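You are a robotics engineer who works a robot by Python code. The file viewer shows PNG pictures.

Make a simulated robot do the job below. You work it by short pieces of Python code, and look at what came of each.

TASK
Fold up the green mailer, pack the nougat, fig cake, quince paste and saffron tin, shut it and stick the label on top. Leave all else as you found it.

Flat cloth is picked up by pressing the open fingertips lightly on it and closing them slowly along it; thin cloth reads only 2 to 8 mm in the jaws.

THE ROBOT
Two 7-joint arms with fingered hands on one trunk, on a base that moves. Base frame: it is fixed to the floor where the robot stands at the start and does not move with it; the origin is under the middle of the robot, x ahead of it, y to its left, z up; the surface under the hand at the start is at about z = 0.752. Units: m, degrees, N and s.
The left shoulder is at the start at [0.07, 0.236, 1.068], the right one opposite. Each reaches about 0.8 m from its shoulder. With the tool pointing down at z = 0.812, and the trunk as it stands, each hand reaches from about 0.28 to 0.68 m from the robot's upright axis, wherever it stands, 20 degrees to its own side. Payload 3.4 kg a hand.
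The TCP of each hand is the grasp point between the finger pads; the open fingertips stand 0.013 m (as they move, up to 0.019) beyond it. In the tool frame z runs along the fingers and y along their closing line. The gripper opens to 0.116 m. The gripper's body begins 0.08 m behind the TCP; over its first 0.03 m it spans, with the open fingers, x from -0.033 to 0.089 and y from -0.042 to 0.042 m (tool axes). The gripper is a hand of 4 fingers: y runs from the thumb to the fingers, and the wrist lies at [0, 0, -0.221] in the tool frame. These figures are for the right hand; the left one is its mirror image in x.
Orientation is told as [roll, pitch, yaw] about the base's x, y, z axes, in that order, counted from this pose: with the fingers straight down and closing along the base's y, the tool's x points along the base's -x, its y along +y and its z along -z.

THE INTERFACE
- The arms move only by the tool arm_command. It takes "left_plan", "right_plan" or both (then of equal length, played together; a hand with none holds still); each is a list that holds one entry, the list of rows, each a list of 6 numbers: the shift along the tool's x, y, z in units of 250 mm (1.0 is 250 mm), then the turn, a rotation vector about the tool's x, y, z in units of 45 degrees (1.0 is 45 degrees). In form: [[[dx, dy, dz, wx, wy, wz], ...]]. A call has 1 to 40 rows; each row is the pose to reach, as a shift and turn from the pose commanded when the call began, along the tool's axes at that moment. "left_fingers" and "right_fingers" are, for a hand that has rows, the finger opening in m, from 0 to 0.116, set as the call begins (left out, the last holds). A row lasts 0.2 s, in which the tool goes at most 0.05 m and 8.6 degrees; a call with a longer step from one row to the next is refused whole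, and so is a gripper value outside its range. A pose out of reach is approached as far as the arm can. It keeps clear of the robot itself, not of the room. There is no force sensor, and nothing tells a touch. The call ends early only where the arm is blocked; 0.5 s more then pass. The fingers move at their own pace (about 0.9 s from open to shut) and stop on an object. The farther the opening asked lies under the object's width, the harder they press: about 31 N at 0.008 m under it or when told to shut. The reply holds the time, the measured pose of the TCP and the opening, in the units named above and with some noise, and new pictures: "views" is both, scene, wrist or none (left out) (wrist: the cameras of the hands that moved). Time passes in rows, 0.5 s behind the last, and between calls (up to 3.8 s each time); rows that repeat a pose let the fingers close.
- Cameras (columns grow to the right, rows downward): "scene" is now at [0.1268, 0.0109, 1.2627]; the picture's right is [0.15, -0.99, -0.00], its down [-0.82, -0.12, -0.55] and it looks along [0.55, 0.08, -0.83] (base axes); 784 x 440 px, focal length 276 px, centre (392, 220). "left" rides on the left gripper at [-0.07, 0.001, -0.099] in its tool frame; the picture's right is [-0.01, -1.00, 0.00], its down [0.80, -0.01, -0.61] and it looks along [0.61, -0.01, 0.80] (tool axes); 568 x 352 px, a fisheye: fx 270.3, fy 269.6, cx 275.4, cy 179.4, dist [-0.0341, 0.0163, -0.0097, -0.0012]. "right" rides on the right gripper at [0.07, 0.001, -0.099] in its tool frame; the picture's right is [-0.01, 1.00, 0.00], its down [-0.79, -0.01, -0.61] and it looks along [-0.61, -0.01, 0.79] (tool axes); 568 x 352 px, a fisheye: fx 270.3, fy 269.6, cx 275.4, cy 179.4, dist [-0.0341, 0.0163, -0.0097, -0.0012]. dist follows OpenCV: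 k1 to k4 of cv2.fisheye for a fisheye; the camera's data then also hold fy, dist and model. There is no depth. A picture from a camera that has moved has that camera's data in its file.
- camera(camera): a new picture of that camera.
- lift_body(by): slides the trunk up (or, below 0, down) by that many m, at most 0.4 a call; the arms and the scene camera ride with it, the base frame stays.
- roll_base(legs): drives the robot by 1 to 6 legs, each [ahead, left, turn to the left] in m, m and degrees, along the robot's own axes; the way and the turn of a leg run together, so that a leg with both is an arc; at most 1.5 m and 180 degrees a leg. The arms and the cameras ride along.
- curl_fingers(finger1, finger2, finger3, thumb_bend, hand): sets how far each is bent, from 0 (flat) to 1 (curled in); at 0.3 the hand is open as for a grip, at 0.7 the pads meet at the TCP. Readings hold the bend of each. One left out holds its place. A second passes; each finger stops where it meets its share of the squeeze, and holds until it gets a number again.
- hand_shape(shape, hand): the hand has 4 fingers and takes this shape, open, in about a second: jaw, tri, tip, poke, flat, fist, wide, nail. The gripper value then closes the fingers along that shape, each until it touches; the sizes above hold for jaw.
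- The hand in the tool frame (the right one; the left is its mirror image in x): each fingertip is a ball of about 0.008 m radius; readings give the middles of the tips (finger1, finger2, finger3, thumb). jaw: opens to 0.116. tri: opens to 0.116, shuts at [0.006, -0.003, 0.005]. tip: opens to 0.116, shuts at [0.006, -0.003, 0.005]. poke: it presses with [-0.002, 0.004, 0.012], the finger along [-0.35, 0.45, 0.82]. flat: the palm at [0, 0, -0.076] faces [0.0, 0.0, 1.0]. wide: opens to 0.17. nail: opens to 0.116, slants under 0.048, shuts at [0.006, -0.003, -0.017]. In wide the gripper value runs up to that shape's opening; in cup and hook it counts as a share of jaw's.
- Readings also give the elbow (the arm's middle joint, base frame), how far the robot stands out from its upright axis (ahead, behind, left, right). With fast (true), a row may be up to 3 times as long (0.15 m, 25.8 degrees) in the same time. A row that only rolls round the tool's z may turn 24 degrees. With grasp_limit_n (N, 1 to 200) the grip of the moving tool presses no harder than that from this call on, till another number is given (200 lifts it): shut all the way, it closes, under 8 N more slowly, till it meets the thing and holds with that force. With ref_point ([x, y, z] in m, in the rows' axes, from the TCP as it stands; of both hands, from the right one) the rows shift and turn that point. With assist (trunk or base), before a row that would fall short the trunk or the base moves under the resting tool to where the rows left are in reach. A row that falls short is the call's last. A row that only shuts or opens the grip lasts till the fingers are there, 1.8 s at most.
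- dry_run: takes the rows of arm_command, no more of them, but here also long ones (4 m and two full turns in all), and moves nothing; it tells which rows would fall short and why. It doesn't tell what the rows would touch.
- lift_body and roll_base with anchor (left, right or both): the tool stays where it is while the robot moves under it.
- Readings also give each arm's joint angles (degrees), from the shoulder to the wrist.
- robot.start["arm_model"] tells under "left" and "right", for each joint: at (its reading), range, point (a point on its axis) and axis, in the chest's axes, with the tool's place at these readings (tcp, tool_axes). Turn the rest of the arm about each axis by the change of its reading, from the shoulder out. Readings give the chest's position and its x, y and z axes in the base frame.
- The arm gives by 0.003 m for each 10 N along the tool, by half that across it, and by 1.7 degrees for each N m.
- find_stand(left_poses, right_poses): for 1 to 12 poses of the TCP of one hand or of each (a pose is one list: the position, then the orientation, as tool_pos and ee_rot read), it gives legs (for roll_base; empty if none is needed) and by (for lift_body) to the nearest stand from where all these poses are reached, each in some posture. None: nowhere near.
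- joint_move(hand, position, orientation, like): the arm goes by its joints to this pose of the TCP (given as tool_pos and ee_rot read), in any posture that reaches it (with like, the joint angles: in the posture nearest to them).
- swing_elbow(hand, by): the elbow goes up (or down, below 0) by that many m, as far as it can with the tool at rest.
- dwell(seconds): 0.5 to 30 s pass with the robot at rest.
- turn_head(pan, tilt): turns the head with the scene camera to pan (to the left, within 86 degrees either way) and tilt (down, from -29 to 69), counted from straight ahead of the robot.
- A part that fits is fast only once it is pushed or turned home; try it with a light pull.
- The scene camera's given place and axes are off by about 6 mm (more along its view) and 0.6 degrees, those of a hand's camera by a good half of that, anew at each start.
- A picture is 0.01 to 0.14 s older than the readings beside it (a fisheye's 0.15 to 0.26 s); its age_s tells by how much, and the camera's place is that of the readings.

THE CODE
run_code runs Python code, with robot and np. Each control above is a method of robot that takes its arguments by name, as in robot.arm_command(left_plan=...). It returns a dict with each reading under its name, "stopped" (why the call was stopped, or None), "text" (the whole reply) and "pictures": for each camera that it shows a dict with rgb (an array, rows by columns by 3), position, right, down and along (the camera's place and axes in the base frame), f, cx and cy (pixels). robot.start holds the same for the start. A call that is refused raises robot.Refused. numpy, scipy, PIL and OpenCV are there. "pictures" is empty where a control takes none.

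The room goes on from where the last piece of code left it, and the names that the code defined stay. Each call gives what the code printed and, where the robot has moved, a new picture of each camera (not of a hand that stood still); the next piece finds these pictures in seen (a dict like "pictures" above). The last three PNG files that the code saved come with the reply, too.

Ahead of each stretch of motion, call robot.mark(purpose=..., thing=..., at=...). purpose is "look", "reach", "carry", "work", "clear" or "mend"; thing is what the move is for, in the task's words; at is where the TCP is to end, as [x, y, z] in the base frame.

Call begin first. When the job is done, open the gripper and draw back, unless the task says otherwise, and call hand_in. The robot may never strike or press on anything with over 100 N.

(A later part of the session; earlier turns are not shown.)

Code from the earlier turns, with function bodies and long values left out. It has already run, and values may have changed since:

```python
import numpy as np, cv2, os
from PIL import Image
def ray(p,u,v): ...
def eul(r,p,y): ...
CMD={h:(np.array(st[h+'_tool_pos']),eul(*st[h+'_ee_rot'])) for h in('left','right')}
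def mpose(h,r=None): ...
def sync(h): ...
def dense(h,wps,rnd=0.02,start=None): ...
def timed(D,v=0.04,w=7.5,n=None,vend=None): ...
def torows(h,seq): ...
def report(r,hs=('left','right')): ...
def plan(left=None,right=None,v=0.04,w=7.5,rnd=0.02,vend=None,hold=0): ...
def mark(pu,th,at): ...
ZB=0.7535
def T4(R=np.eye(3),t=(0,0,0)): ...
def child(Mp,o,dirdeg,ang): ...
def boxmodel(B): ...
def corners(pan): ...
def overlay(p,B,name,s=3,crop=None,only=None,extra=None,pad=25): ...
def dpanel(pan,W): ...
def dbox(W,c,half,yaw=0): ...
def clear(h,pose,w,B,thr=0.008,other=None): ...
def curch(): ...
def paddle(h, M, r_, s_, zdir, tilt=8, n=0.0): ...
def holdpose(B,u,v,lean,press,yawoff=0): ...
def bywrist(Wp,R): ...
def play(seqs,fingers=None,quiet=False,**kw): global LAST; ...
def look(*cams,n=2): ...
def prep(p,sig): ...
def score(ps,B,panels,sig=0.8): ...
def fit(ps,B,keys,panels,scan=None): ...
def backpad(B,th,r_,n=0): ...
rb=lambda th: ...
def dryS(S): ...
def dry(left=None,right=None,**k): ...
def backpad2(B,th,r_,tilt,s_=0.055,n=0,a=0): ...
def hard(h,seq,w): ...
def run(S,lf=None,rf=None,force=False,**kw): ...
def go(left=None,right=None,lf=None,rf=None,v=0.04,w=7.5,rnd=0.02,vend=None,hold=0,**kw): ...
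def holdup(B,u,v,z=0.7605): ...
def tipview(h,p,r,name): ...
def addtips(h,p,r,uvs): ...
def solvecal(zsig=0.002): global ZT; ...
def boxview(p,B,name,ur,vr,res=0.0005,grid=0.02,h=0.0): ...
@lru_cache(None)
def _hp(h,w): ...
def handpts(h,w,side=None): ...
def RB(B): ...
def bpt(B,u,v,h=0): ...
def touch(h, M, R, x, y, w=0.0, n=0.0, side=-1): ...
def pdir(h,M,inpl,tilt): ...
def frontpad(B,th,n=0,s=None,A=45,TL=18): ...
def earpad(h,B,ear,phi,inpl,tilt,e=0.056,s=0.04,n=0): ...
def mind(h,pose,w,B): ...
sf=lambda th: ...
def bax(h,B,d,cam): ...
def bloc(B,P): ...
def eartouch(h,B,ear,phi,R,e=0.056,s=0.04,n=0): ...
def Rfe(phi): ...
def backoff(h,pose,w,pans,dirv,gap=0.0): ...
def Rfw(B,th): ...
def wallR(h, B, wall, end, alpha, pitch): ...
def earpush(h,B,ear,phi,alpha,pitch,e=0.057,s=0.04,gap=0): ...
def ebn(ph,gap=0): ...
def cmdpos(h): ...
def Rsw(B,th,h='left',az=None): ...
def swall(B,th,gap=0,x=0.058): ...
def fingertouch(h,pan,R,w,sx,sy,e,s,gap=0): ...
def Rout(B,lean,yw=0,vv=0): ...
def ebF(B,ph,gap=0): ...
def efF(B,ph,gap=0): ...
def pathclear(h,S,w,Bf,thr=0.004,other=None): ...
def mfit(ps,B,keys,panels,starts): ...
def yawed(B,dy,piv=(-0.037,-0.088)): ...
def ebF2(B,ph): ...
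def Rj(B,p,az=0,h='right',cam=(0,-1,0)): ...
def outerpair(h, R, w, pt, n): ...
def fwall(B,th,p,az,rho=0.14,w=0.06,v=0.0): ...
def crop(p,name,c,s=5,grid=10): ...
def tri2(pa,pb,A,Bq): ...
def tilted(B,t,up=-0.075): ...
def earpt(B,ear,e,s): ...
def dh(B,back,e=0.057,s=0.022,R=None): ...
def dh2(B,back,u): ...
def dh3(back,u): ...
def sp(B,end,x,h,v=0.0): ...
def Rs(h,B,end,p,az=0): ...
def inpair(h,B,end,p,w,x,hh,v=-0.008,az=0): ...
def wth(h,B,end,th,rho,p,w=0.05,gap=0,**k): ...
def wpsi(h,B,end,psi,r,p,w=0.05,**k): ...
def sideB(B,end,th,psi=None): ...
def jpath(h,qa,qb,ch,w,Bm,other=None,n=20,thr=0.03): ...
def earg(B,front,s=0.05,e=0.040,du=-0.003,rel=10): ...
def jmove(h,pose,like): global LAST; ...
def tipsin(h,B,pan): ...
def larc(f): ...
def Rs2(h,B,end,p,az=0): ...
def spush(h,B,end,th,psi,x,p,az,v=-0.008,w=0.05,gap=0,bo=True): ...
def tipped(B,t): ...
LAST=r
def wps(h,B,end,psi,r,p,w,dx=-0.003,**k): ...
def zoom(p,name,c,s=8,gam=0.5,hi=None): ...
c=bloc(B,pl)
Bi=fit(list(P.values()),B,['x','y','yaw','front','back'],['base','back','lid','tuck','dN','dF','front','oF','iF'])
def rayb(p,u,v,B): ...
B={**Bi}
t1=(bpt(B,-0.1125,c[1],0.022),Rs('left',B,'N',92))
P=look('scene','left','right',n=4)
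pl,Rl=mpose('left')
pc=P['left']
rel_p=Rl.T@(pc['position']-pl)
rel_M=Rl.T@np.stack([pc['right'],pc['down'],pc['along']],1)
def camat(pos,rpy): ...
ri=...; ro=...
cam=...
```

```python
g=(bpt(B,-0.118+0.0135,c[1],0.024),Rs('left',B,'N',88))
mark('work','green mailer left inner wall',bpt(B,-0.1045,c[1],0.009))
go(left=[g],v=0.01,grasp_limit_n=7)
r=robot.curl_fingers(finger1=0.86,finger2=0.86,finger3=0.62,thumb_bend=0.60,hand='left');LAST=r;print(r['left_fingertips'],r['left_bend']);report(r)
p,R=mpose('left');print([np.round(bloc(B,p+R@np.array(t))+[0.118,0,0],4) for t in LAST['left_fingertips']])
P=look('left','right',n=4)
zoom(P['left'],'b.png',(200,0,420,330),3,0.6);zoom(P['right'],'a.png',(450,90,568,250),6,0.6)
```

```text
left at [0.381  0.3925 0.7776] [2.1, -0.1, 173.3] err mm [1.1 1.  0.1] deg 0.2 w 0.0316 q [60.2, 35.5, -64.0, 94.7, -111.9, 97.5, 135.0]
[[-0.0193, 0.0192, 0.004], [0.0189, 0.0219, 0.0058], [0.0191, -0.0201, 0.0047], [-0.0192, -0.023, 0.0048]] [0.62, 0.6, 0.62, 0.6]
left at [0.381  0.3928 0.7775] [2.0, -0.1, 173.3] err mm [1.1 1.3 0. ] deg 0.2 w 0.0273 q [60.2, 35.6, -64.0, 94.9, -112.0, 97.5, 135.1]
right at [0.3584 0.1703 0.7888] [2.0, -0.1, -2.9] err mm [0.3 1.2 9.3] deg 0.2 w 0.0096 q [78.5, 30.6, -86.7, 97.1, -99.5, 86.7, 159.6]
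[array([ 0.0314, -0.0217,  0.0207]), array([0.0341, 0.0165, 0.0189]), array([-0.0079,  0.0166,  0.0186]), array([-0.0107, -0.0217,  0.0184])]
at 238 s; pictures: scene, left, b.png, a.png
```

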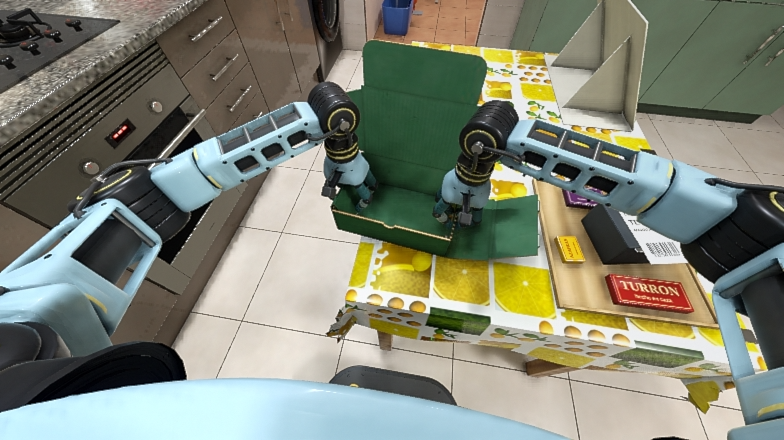

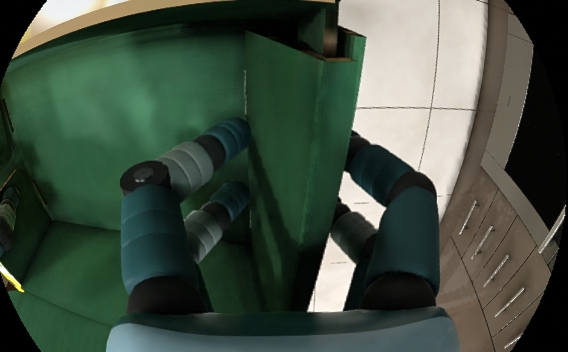

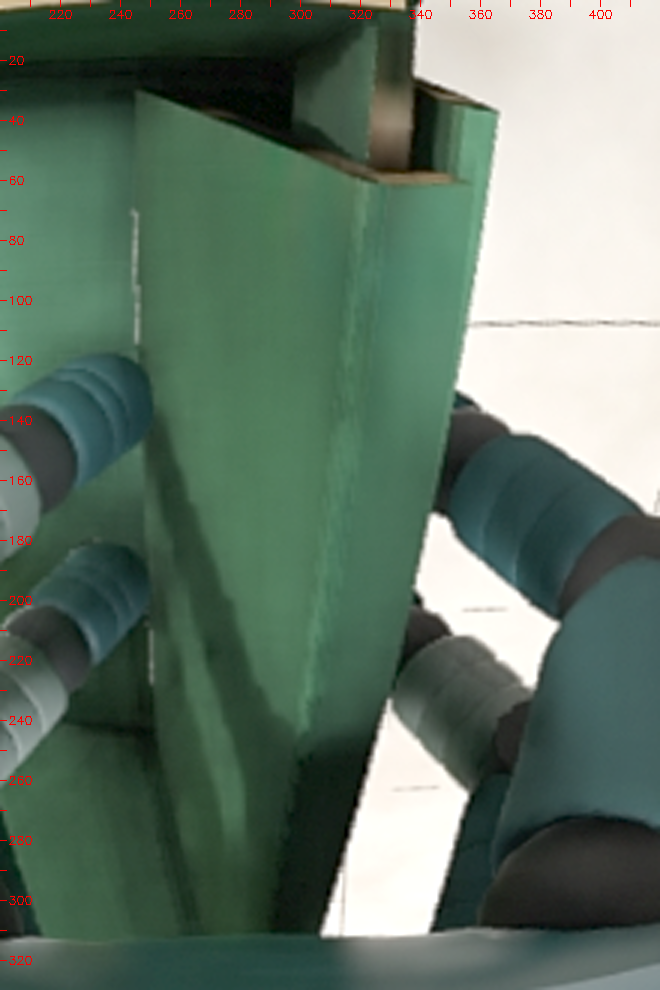

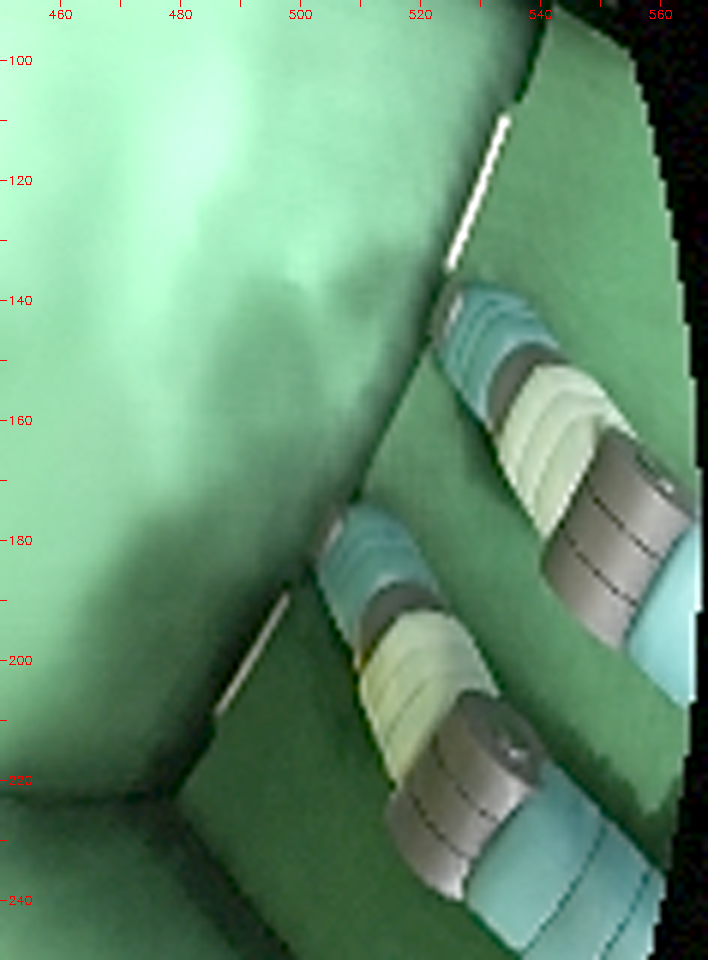

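```python
run({'left':[CMD['left']]},grasp_limit_n=16,quiet=True)
r=robot.curl_fingers(finger1=0.84,finger2=0.84,hand='left');LAST=r;print(r['left_fingertips'],r['left_bend']);report(r)
p,R=mpose('left');print([np.round(bloc(B,p+R@np.array(t))+[0.118,0,0],4) for t in LAST['left_fingertips']])
P=look('left','right',n=4)
zoom(P['left'],'b.png',(200,0,420,330),3,0.6);zoom(P['right'],'a.png',(450,90,568,250),6,0.6)
```

```text
[[-0.0194, 0.0089, 0.0022], [0.019, 0.0058, 0.0015], [0.0185, -0.02, 0.0035], [-0.0192, -0.023, 0.0048]] [0.7, 0.72, 0.62, 0.6]
left at [0.3811 0.3922 0.7774] [2.0, -0.1, 173.2] err mm [ 1.2  0.7 -0.1] deg 0.1 w 0.0172 q [60.3, 35.4, -64.1, 94.8, -112.0, 97.5, 135.1]
right at [0.3585 0.1703 0.7888] [2.0, -0.1, -2.9] err mm [0.4 1.2 9.3] deg 0.2 w 0.0096 q [78.5, 30.6, -86.7, 97.1, -99.5, 86.6, 159.6]
[array([ 0.0216, -0.0217,  0.022 ]), array([0.0185, 0.0167, 0.0226]), array([-0.0073,  0.0162,  0.0197]), array([-0.0102, -0.0215,  0.0183])]
at 240 s; pictures: scene, left, b.png, a.png
```

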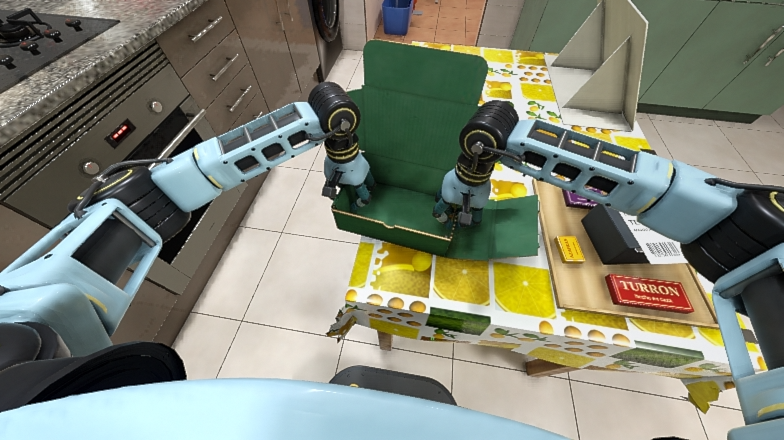

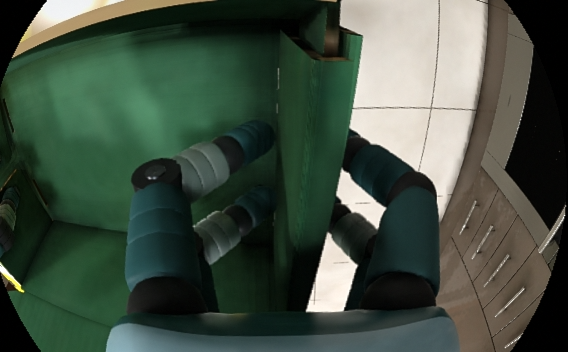

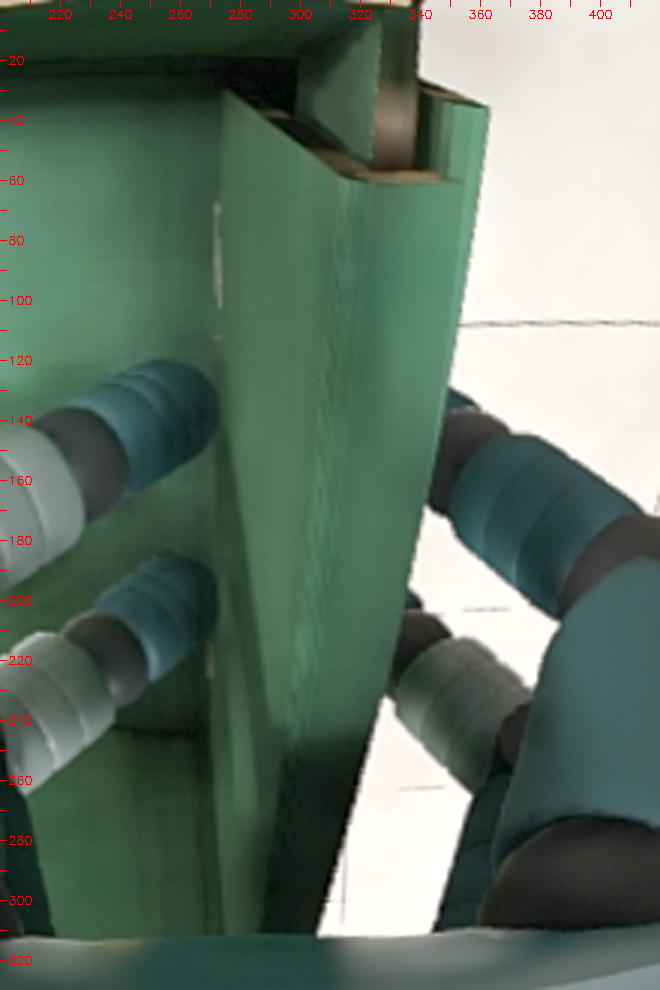

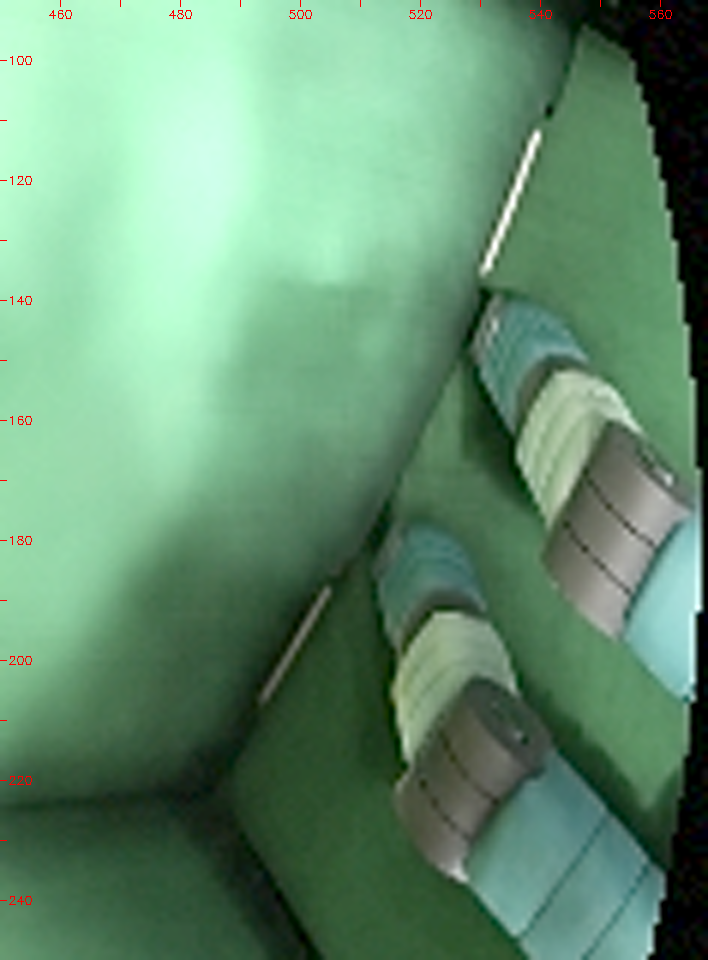

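```python
run({'left':[CMD['left']]},grasp_limit_n=200,quiet=True)
r=robot.curl_fingers(finger1=0.86,finger2=0.86,hand='left');LAST=r;print(r['left_fingertips'],r['left_bend']);report(r)
p,R=mpose('left');print([np.round(bloc(B,p+R@np.array(t))+[0.118,0,0],4) for t in LAST['left_fingertips']])
P=look('left','right',n=4)
zoom(P['left'],'b.png',(200,0,420,330),3,0.6);zoom(P['right'],'a.png',(450,90,568,250),6,0.6)
```

```text
[[-0.0188, -0.0037, -0.0042], [0.0194, -0.0019, -0.0022], [0.0195, -0.0237, 0.0062], [-0.0183, -0.0235, 0.0048]] [0.77, 0.76, 0.59, 0.59]
left at [0.3812 0.39   0.7777] [1.7, 0.1, 173.2] err mm [ 1.3 -1.5  0.2] deg 0.3 w 0.0082 q [60.3, 35.3, -64.2, 94.9, -112.2, 97.5, 135.4]
right at [0.3587 0.17   0.7887] [2.2, -0.2, -2.8] err mm [0.6 0.9 9.2] deg 0.3 w 0.0096 q [78.5, 30.7, -86.7, 97.2, -99.5, 86.6, 159.6]
[array([ 0.011 , -0.0207,  0.0283]), array([0.0128, 0.0175, 0.0264]), array([-0.0087,  0.0176,  0.0173]), array([-0.0085, -0.0202,  0.0187])]
at 242 s; pictures: scene, left, b.png, a.png
```

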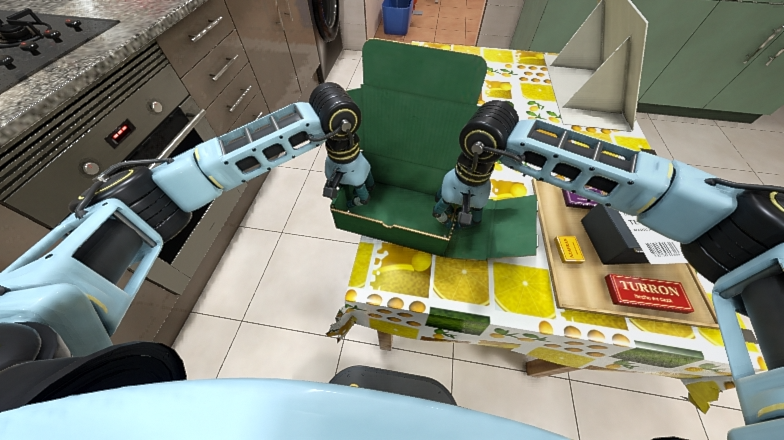

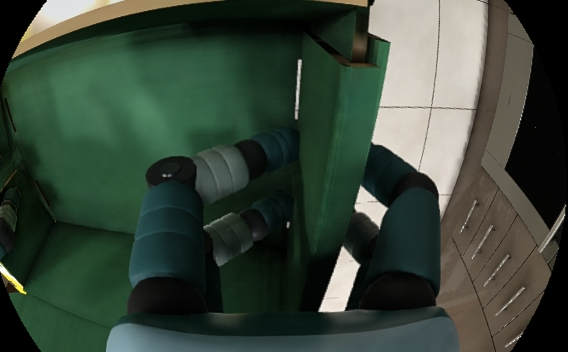

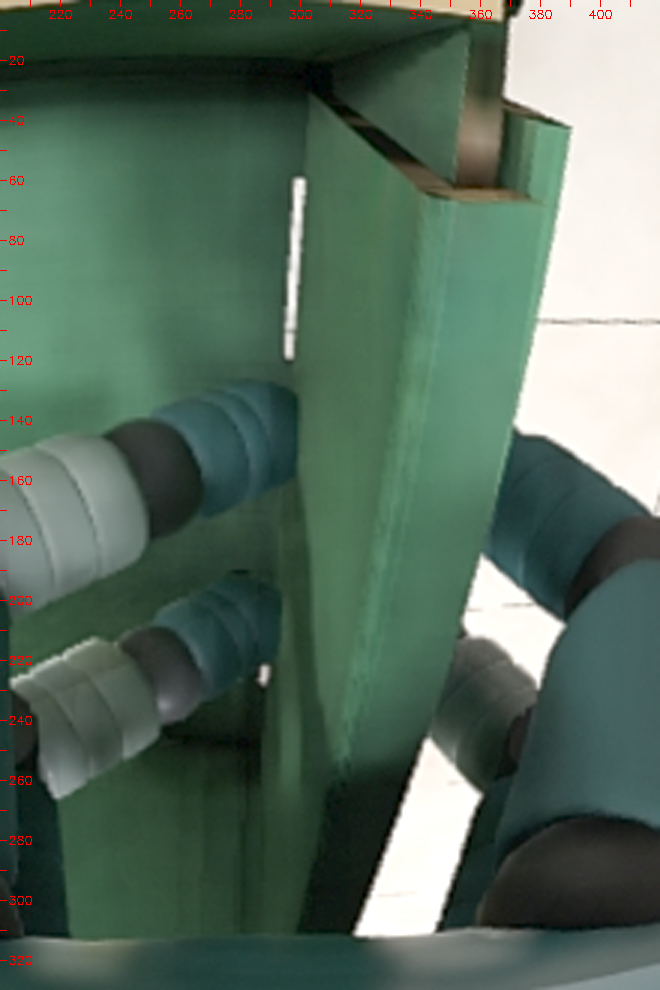

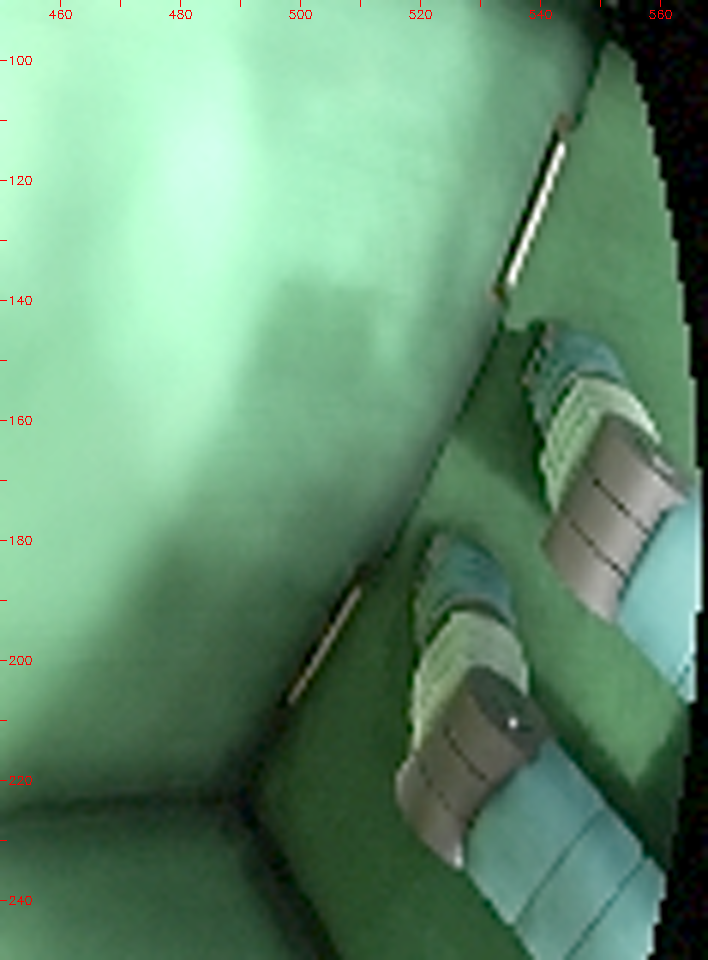

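```python
def press(**k):
    try: return go(**k)
    except RuntimeError as e:
        if 'ended short' not in str(e): raise
Rn=Rs('left',B,'N',84)
lo=(bpt(B,-0.118+0.0135,c[1],-0.003),Rn)
press(left=[(bpt(B,-0.118+0.0135,c[1],0.018),Rn),lo],v=0.005,w=4,rnd=0.002,hold=1);print(LAST['left_fingertips']);report(LAST,['right'])
P=look('left','right',n=6)
zoom(P['left'],'b.png',(230,0,400,200),5,0.6);zoom(P['right'],'a.png',(470,90,568,230),7,0.6)
```

```text
left at [0.3795 0.3878 0.7593] [5.1, 0.2, 173.2] err mm [-0.4 -3.7  8.8] deg 0.9 w 0.0101 q [57.6, 36.2, -63.5, 93.7, -111.7, 93.2, 132.9]
[[-0.0186, -0.0068, -0.0092], [0.0186, -0.0048, -0.0068], [0.0189, -0.0247, 0.0069], [-0.0187, -0.0248, 0.0069]]
right at [0.3574 0.1687 0.7881] [2.2, -0.3, -2.8] err mm [-0.7 -0.4  8.6] deg 0.4 w 0.0096 q [78.4, 30.5, -86.8, 96.8, -99.6, 86.5, 159.3]
at 244 s; pictures: scene, left, b.png, a.png
```

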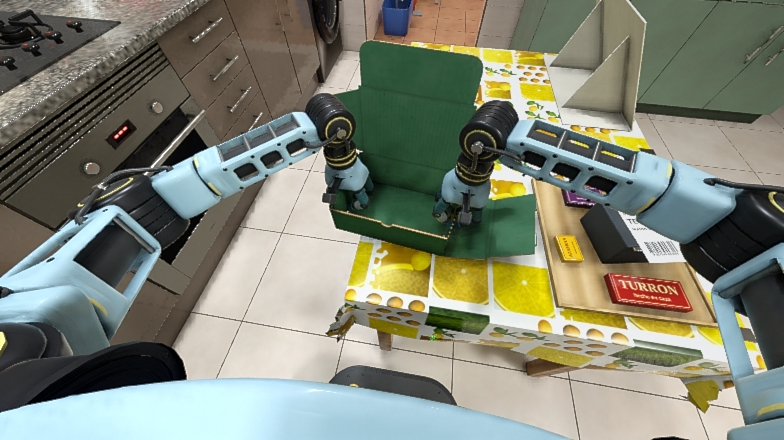

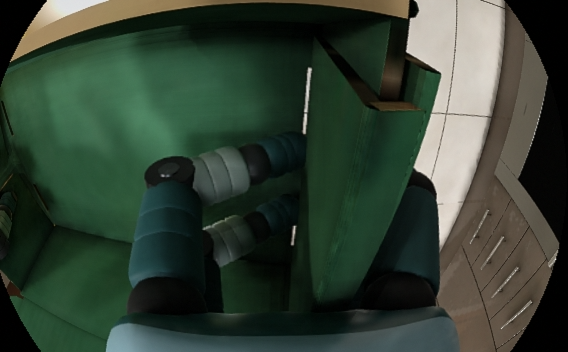

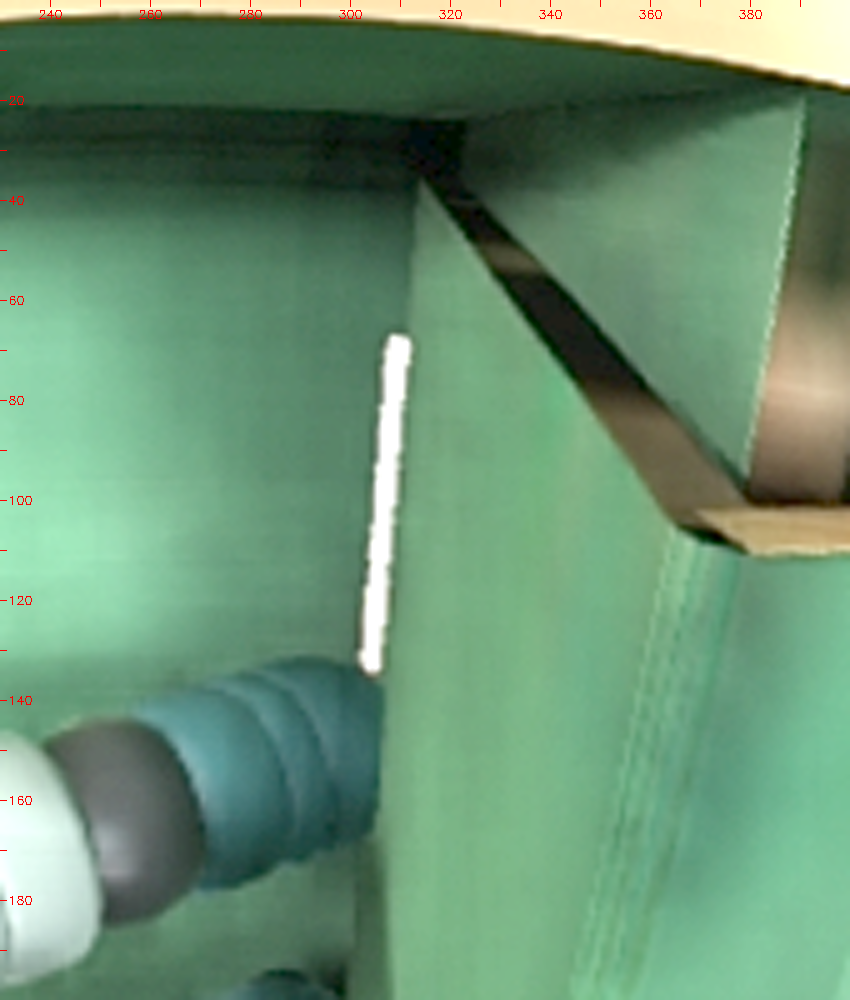

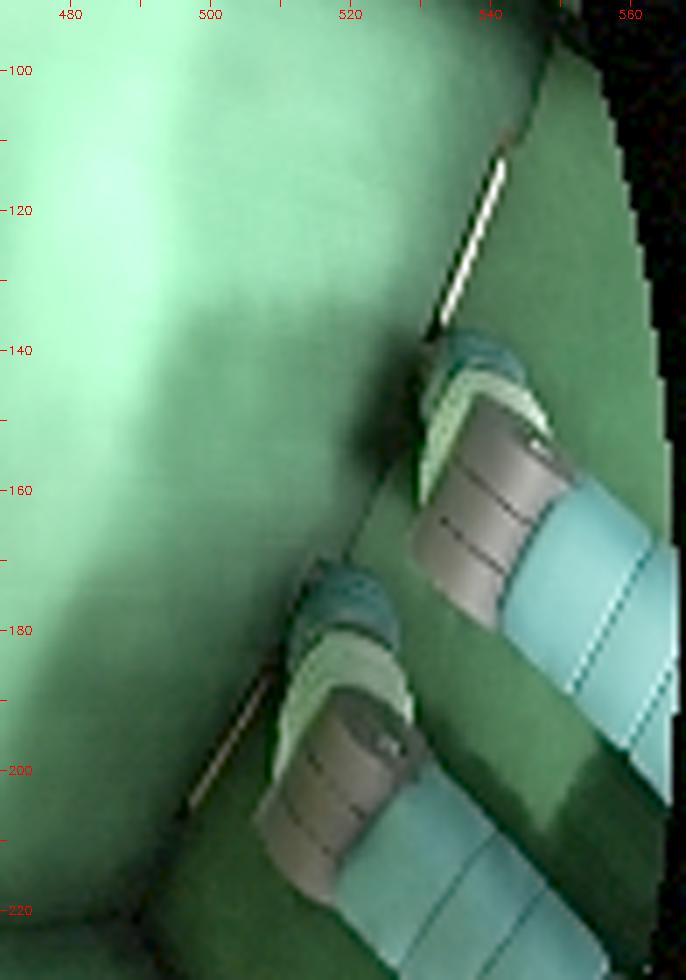

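```python
P=look('scene','left','right',n=6)
Bi=mfit(list(P.values()),B,['x','y','yaw','front','back'],['base','back','lid','tuck','dN','dF','front','oF','iF'],[{},dict(y=0.293)])
zoom(P['left'],'b.png',(350,50,450,130),10,0.6);zoom(P['left'],'c.png',(270,200,450,330),6,0.5);zoom(P['right'],'a.png',(522,95,558,145),20,0.8)
p,R=mpose('left');print(bloc(Bi,p)+[0.118,0,0],[np.round(bloc(Bi,p+R@np.array(t))+[0.118,0,0],4) for t in LAST['left_fingertips']])
```

```text
1038.8 {'x': 0.3703, 'y': 0.2905, 'yaw': -97.0, 'front': 90.3, 'back': 86.2}
[ 0.02033388 -0.00261228  0.0058    ] [array([ 0.0128, -0.0213,  0.0143]), array([0.0149, 0.016 , 0.0122]), array([-0.0037,  0.0163, -0.0032]), array([-0.0037, -0.0213, -0.0033])]
at 244 s; pictures: b.png, c.png, a.png
```

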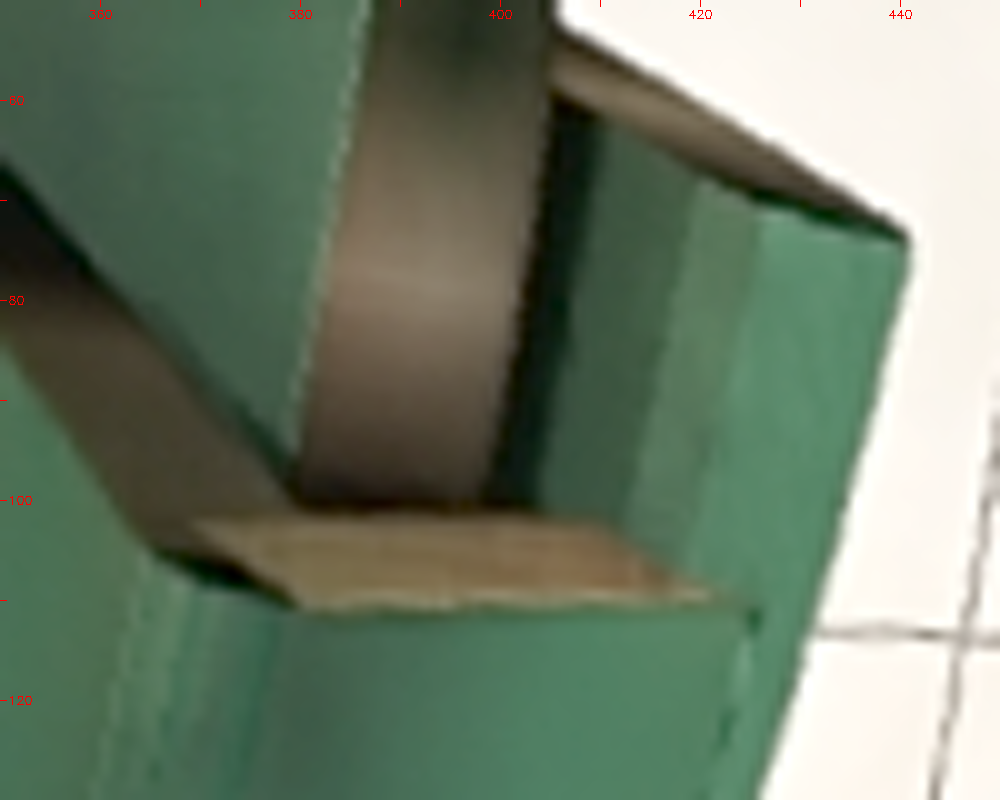

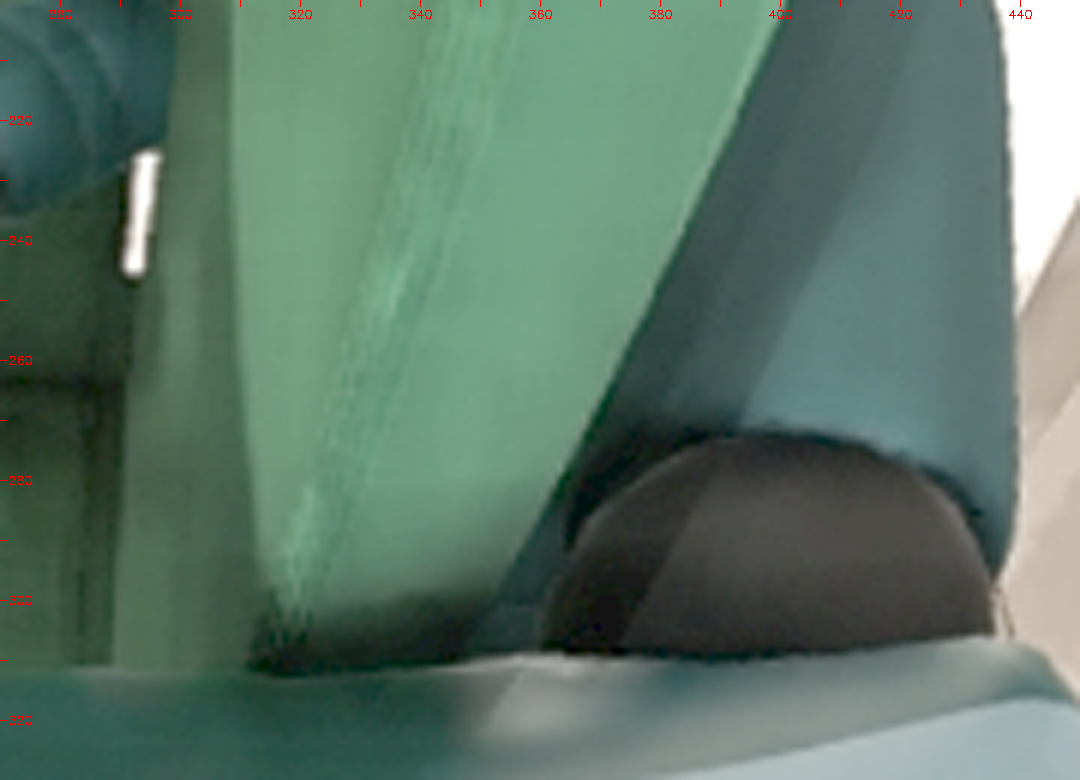

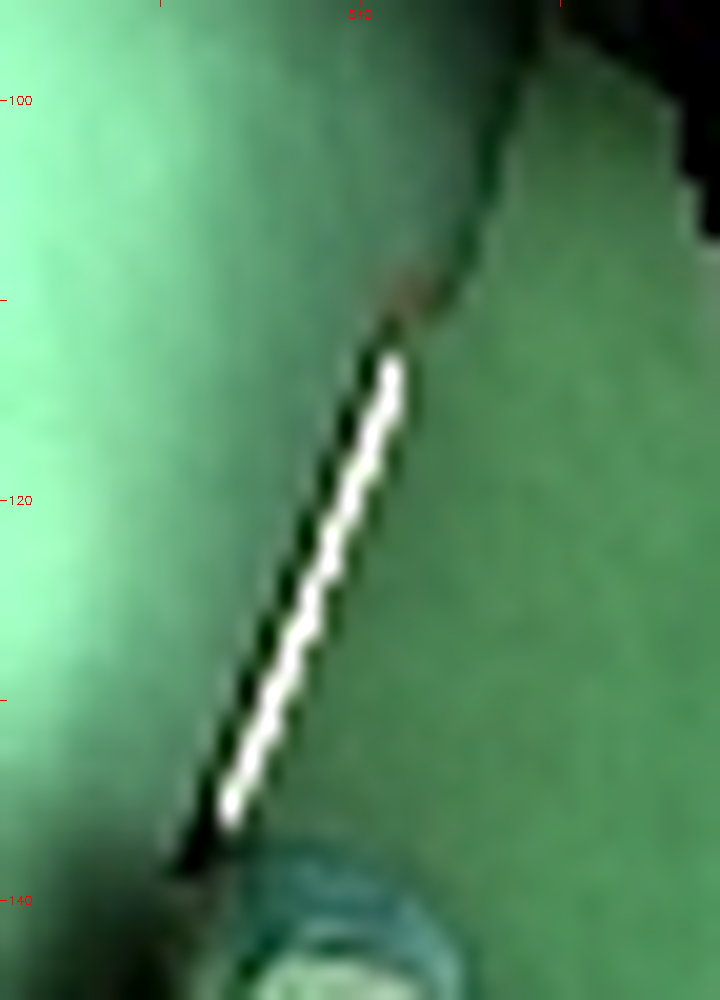

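```python
q=P['left'];cam=bloc(Bi,q['position']);ro=rayb(q,424,110.8,Bi);ri=rayb(q,380,111.2,Bi)
for vv in(-0.0705,-0.072):
    po=cam+ro*(vv-cam[1])/ro[1];pi=cam+ri*(vv-cam[1])/ri[1];print(cam,po+[0.118,0,0],pi+[0.118,0,0],np.round((pi-po)*1e3,2))
po=cam+ro*(0.0857-cam[2])/ro[2];pi=cam+ri*(po[1]-cam[1])/ri[1];print(np.round((pi-po)*1e3,2))
p,R=mpose('left')
for t in(po,pi): print(R.T@(bpt(Bi,*t)-p))
# palm front edge: rays of its silhouette in tool axes
for u in(120,200,280,360,430):
    v=np.argmax(np.abs(np.diff(q['rgb'][295:330,u].astype(float).sum(1))))+295.5
    r=R.T@ray(q,u,v);c0=R.T@(q['position']-p);print(u,v,np.round(c0+r*(-0.033-c0[0])/r[0],4))
```

```text
[-0.10465367 -0.07567617  0.10877711] [ 0.00545767 -0.0705      0.09423256] [ 0.00874651 -0.0705      0.09535771] [3.29 0.   1.13]
[-0.10465367 -0.07567617  0.10877711] [ 0.00774372 -0.072       0.09844742] [ 0.01007949 -0.072       0.09924651] [2.34 0.   0.8 ]
[5.22 0.   1.79]
[-0.06451699 -0.0124848  -0.08155841]
[-0.06452536 -0.00712855 -0.08287273]
120 323.5 [-0.033   0.0272 -0.0907]
200 312.5 [-0.033   0.0135 -0.0862]
280 310.5 [-0.033   0.0009 -0.0851]
360 308.5 [-0.033  -0.0121 -0.0856]
430 305.5 [-0.033  -0.0252 -0.0872]
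at 244 s; pictures: none, as the robot has not moved
```

```python
lo=(CMD['left'][0]+RB(B)@[0.002,0,-0.008],CMD['left'][1])
press(left=[lo],v=0.004,hold=1,force=True);print(LAST['left_fingertips']);report(LAST,['right'])
P=look('left','right',n=6)
zoom(P['left'],'b.png',(330,50,460,140),8,0.6);zoom(P['right'],'a.png',(522,95,558,145),20,0.8)
```

```text
left at [0.3805 0.3874 0.7558] [4.9, 0.5, 172.9] err mm [ 0.8 -2.1 13.3] deg 1.2 w 0.008 q [57.3, 35.9, -63.8, 93.3, -112.2, 92.7, 132.8]
[[-0.0188, -0.0069, -0.0098], [0.0191, -0.0055, -0.0078], [0.0195, -0.0238, 0.0087], [-0.0192, -0.0257, 0.0043]]
right at [0.3573 0.1687 0.7882] [2.2, -0.3, -2.9] err mm [-0.8 -0.4  8.7] deg 0.4 w 0.0096 q [78.4, 30.5, -86.8, 96.6, -99.6, 86.4, 159.3]
at 245 s; pictures: scene, left, b.png, a.png
```

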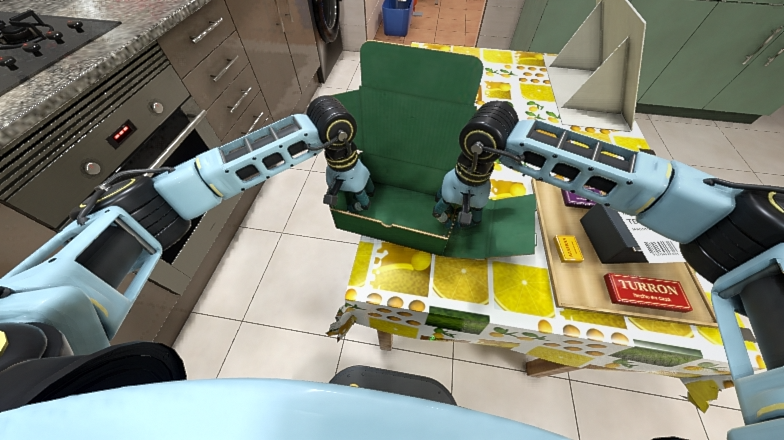

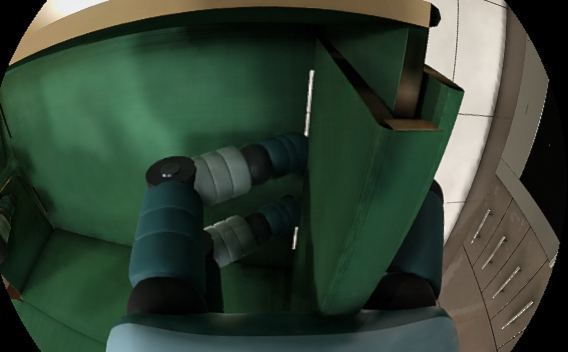

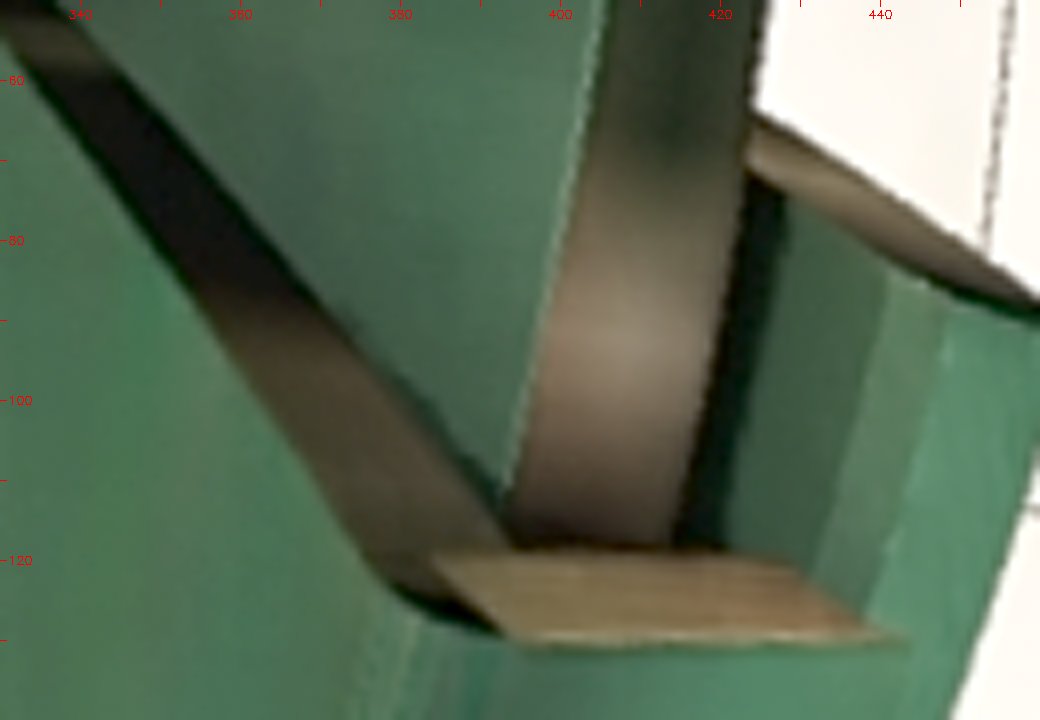

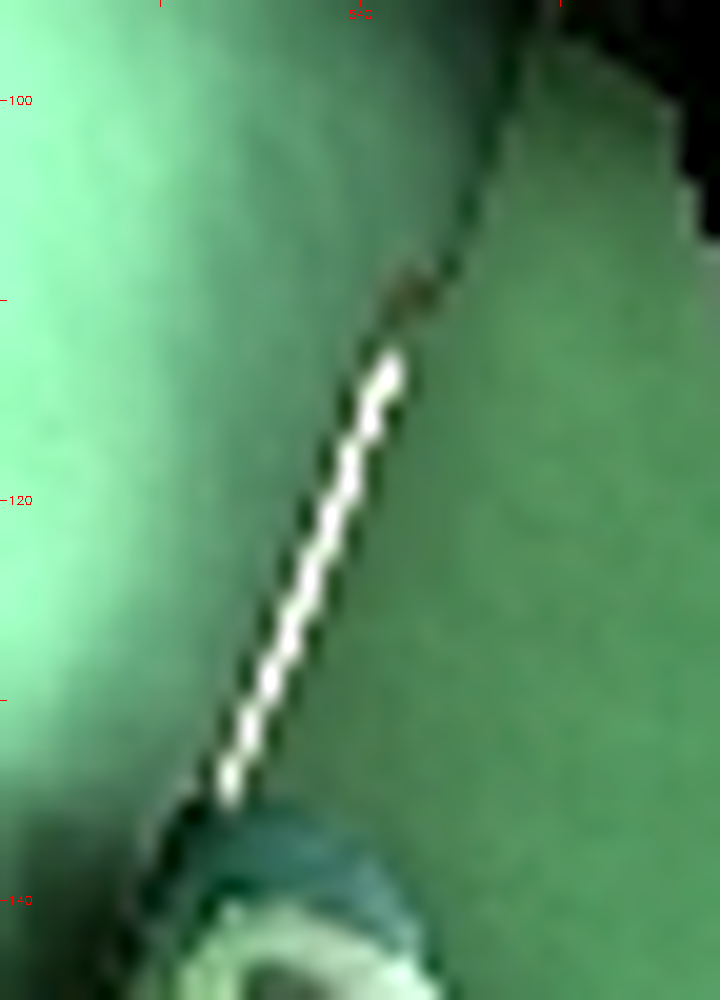

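```python
import inspect
P=look(n=3)
for c in P: Image.fromarray(P[c]['rgb']).resize((P[c]['rgb'].shape[1]*2,P[c]['rgb'].shape[0]*2),Image.BICUBIC).save(c+'_now.png')
print(LAST['text'][:1500])
```

```text
clock: 245.2
left_tool_pos: [0.3805, 0.3874, 0.7558]
left_ee_rot: [4.9, 0.5, 172.9]
left_gripper_width: 0.008
left_shape: fingers
left_bend: [0.8, 0.79, 0.58, 0.58]
left_fingertips: [[-0.0188, -0.0069, -0.0098], [0.0191, -0.0055, -0.0078], [0.0195, -0.0238, 0.0087], [-0.0192, -0.0257, 0.0043]]
left_joint angles: [57.3, 35.9, -63.8, 93.3, -112.2, 92.7, 132.8]
left_elbow: [0.1685, 0.618, 0.9523]
right_tool_pos: [0.3573, 0.1687, 0.7882]
right_ee_rot: [2.2, -0.3, -2.9]
right_gripper_width: 0.0096
right_shape: jaw
right_bend: [0.72, 0.72, 0.71, 0.68]
right_fingertips: [[0.0187, 0.006, 0.0016], [-0.0185, 0.0056, 0.001], [-0.019, -0.0067, 0.0007], [0.0191, -0.0061, 0.0013]]
right_joint angles: [78.4, 30.5, -86.8, 96.6, -99.6, 86.4, 159.3]
right_elbow: [0.2101, -0.1059, 1.0209]
left joints allow a turn about the tool's z of: [300.0, -40.0]
trunk travel left (down, up): [-0.577, 0.363]
robot x, y, heading: [-0.1075, 0.2431, 0.5]
stands out: [0.539, 0.263, 0.449, 0.415]
chest position: [-0.1096, 0.2423, 1.0716]
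chest axes: [[1.0, 0.0069, 0.0025], [-0.0069, 1.0, 0.002], [-0.0025, -0.002, 1.0]]
head pan, tilt: [8.5, 56.2]
at 245 s; pictures: scene_now.png, left_now.png, right_now.png
```

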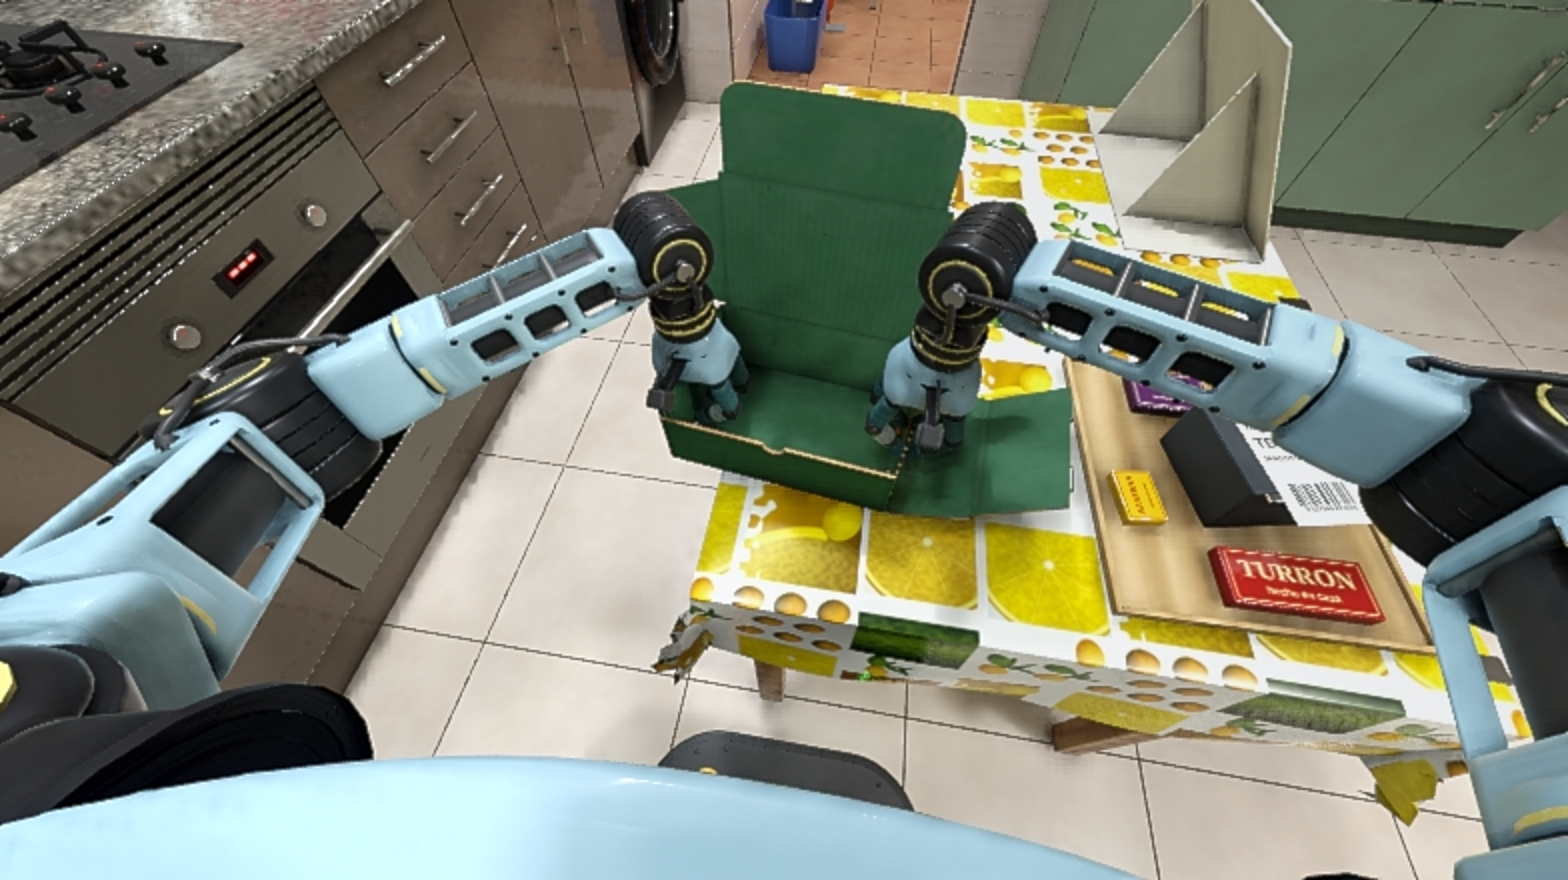

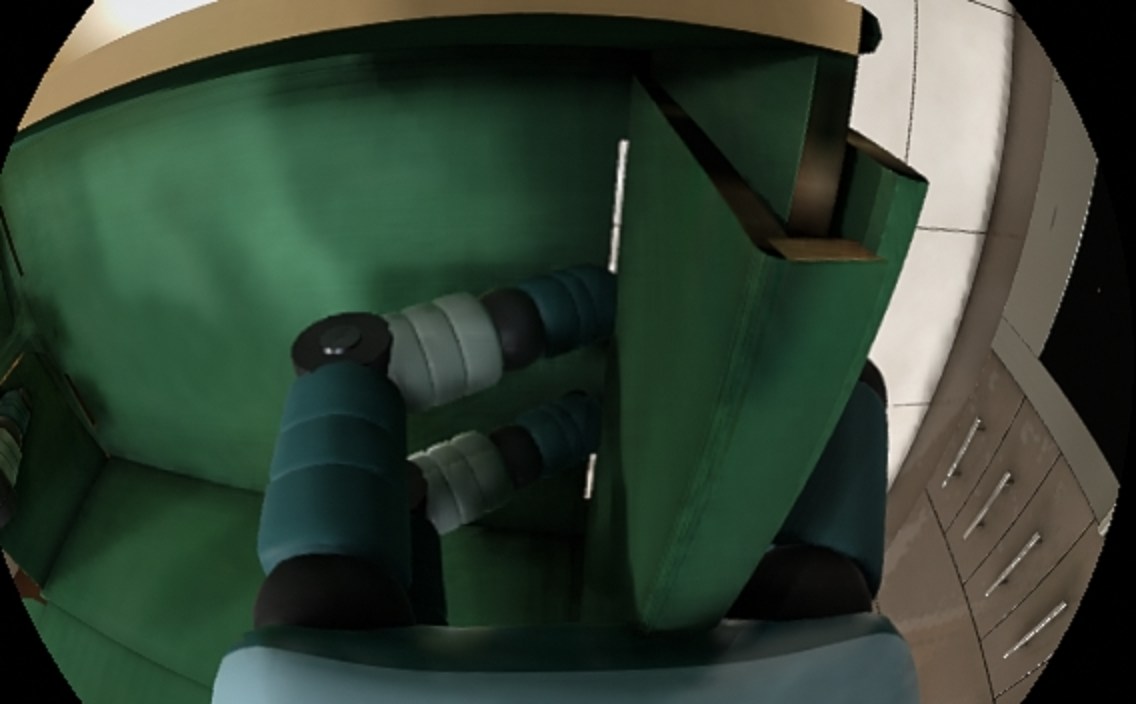

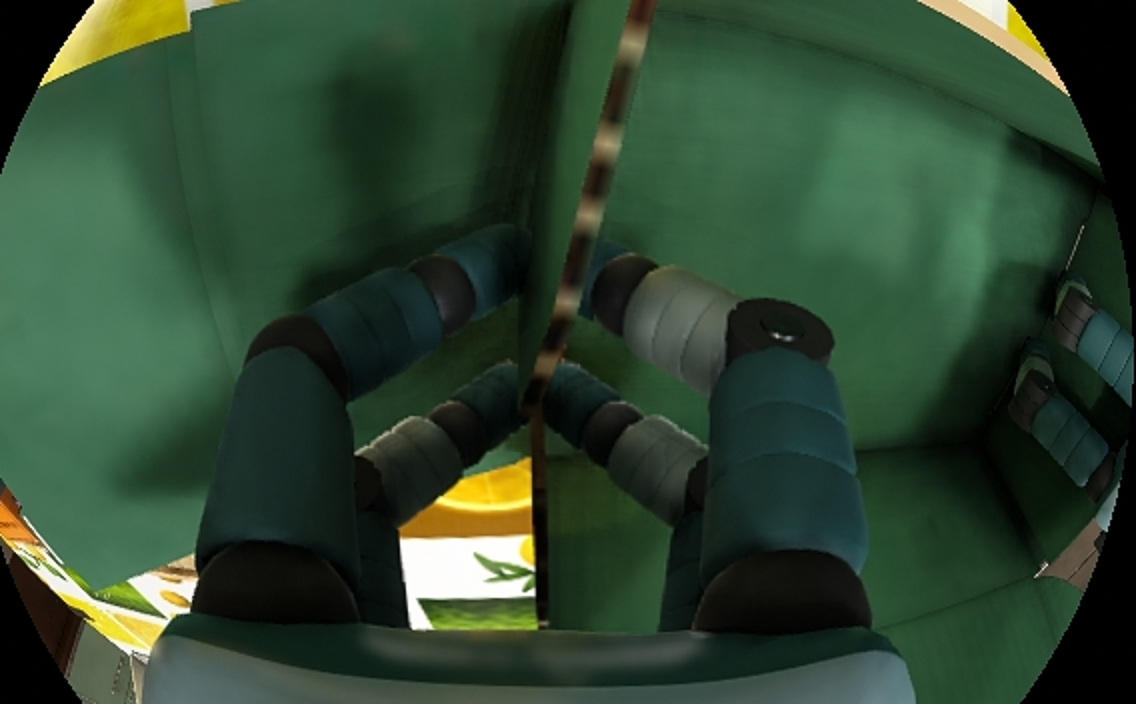

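```python
pl=P['left'];pr=P['right']
zoom(pl,'z1.png',(370,50,480,150),9,0.6)
zoom(pr,'z2.png',(490,80,568,230),7,0.6)
zoom(pl,'z3.png',(280,20,350,150),8,0.5)
cam=RB(Bi).T@(np.array(pl['position'])-[Bi['x'],Bi['y'],ZB]);print(cam)
for uv in[(393,130.5),(443,130),(385,120),(433,120)]:
    d=rayb(pl,*uv,Bi);print(uv,d/-d[2])
```

```text
[-0.10374912 -0.07649547  0.10425725]
(393, 130.5) [-0.42131784  0.47306497 -1.        ]
(443, 130) [-0.67077107  0.4382041  -1.        ]
(385, 120) [-0.37431485  0.42864931 -1.        ]
(433, 120) [-0.60210881  0.39794604 -1.        ]
at 245 s; pictures: z1.png, z2.png, z3.png
```

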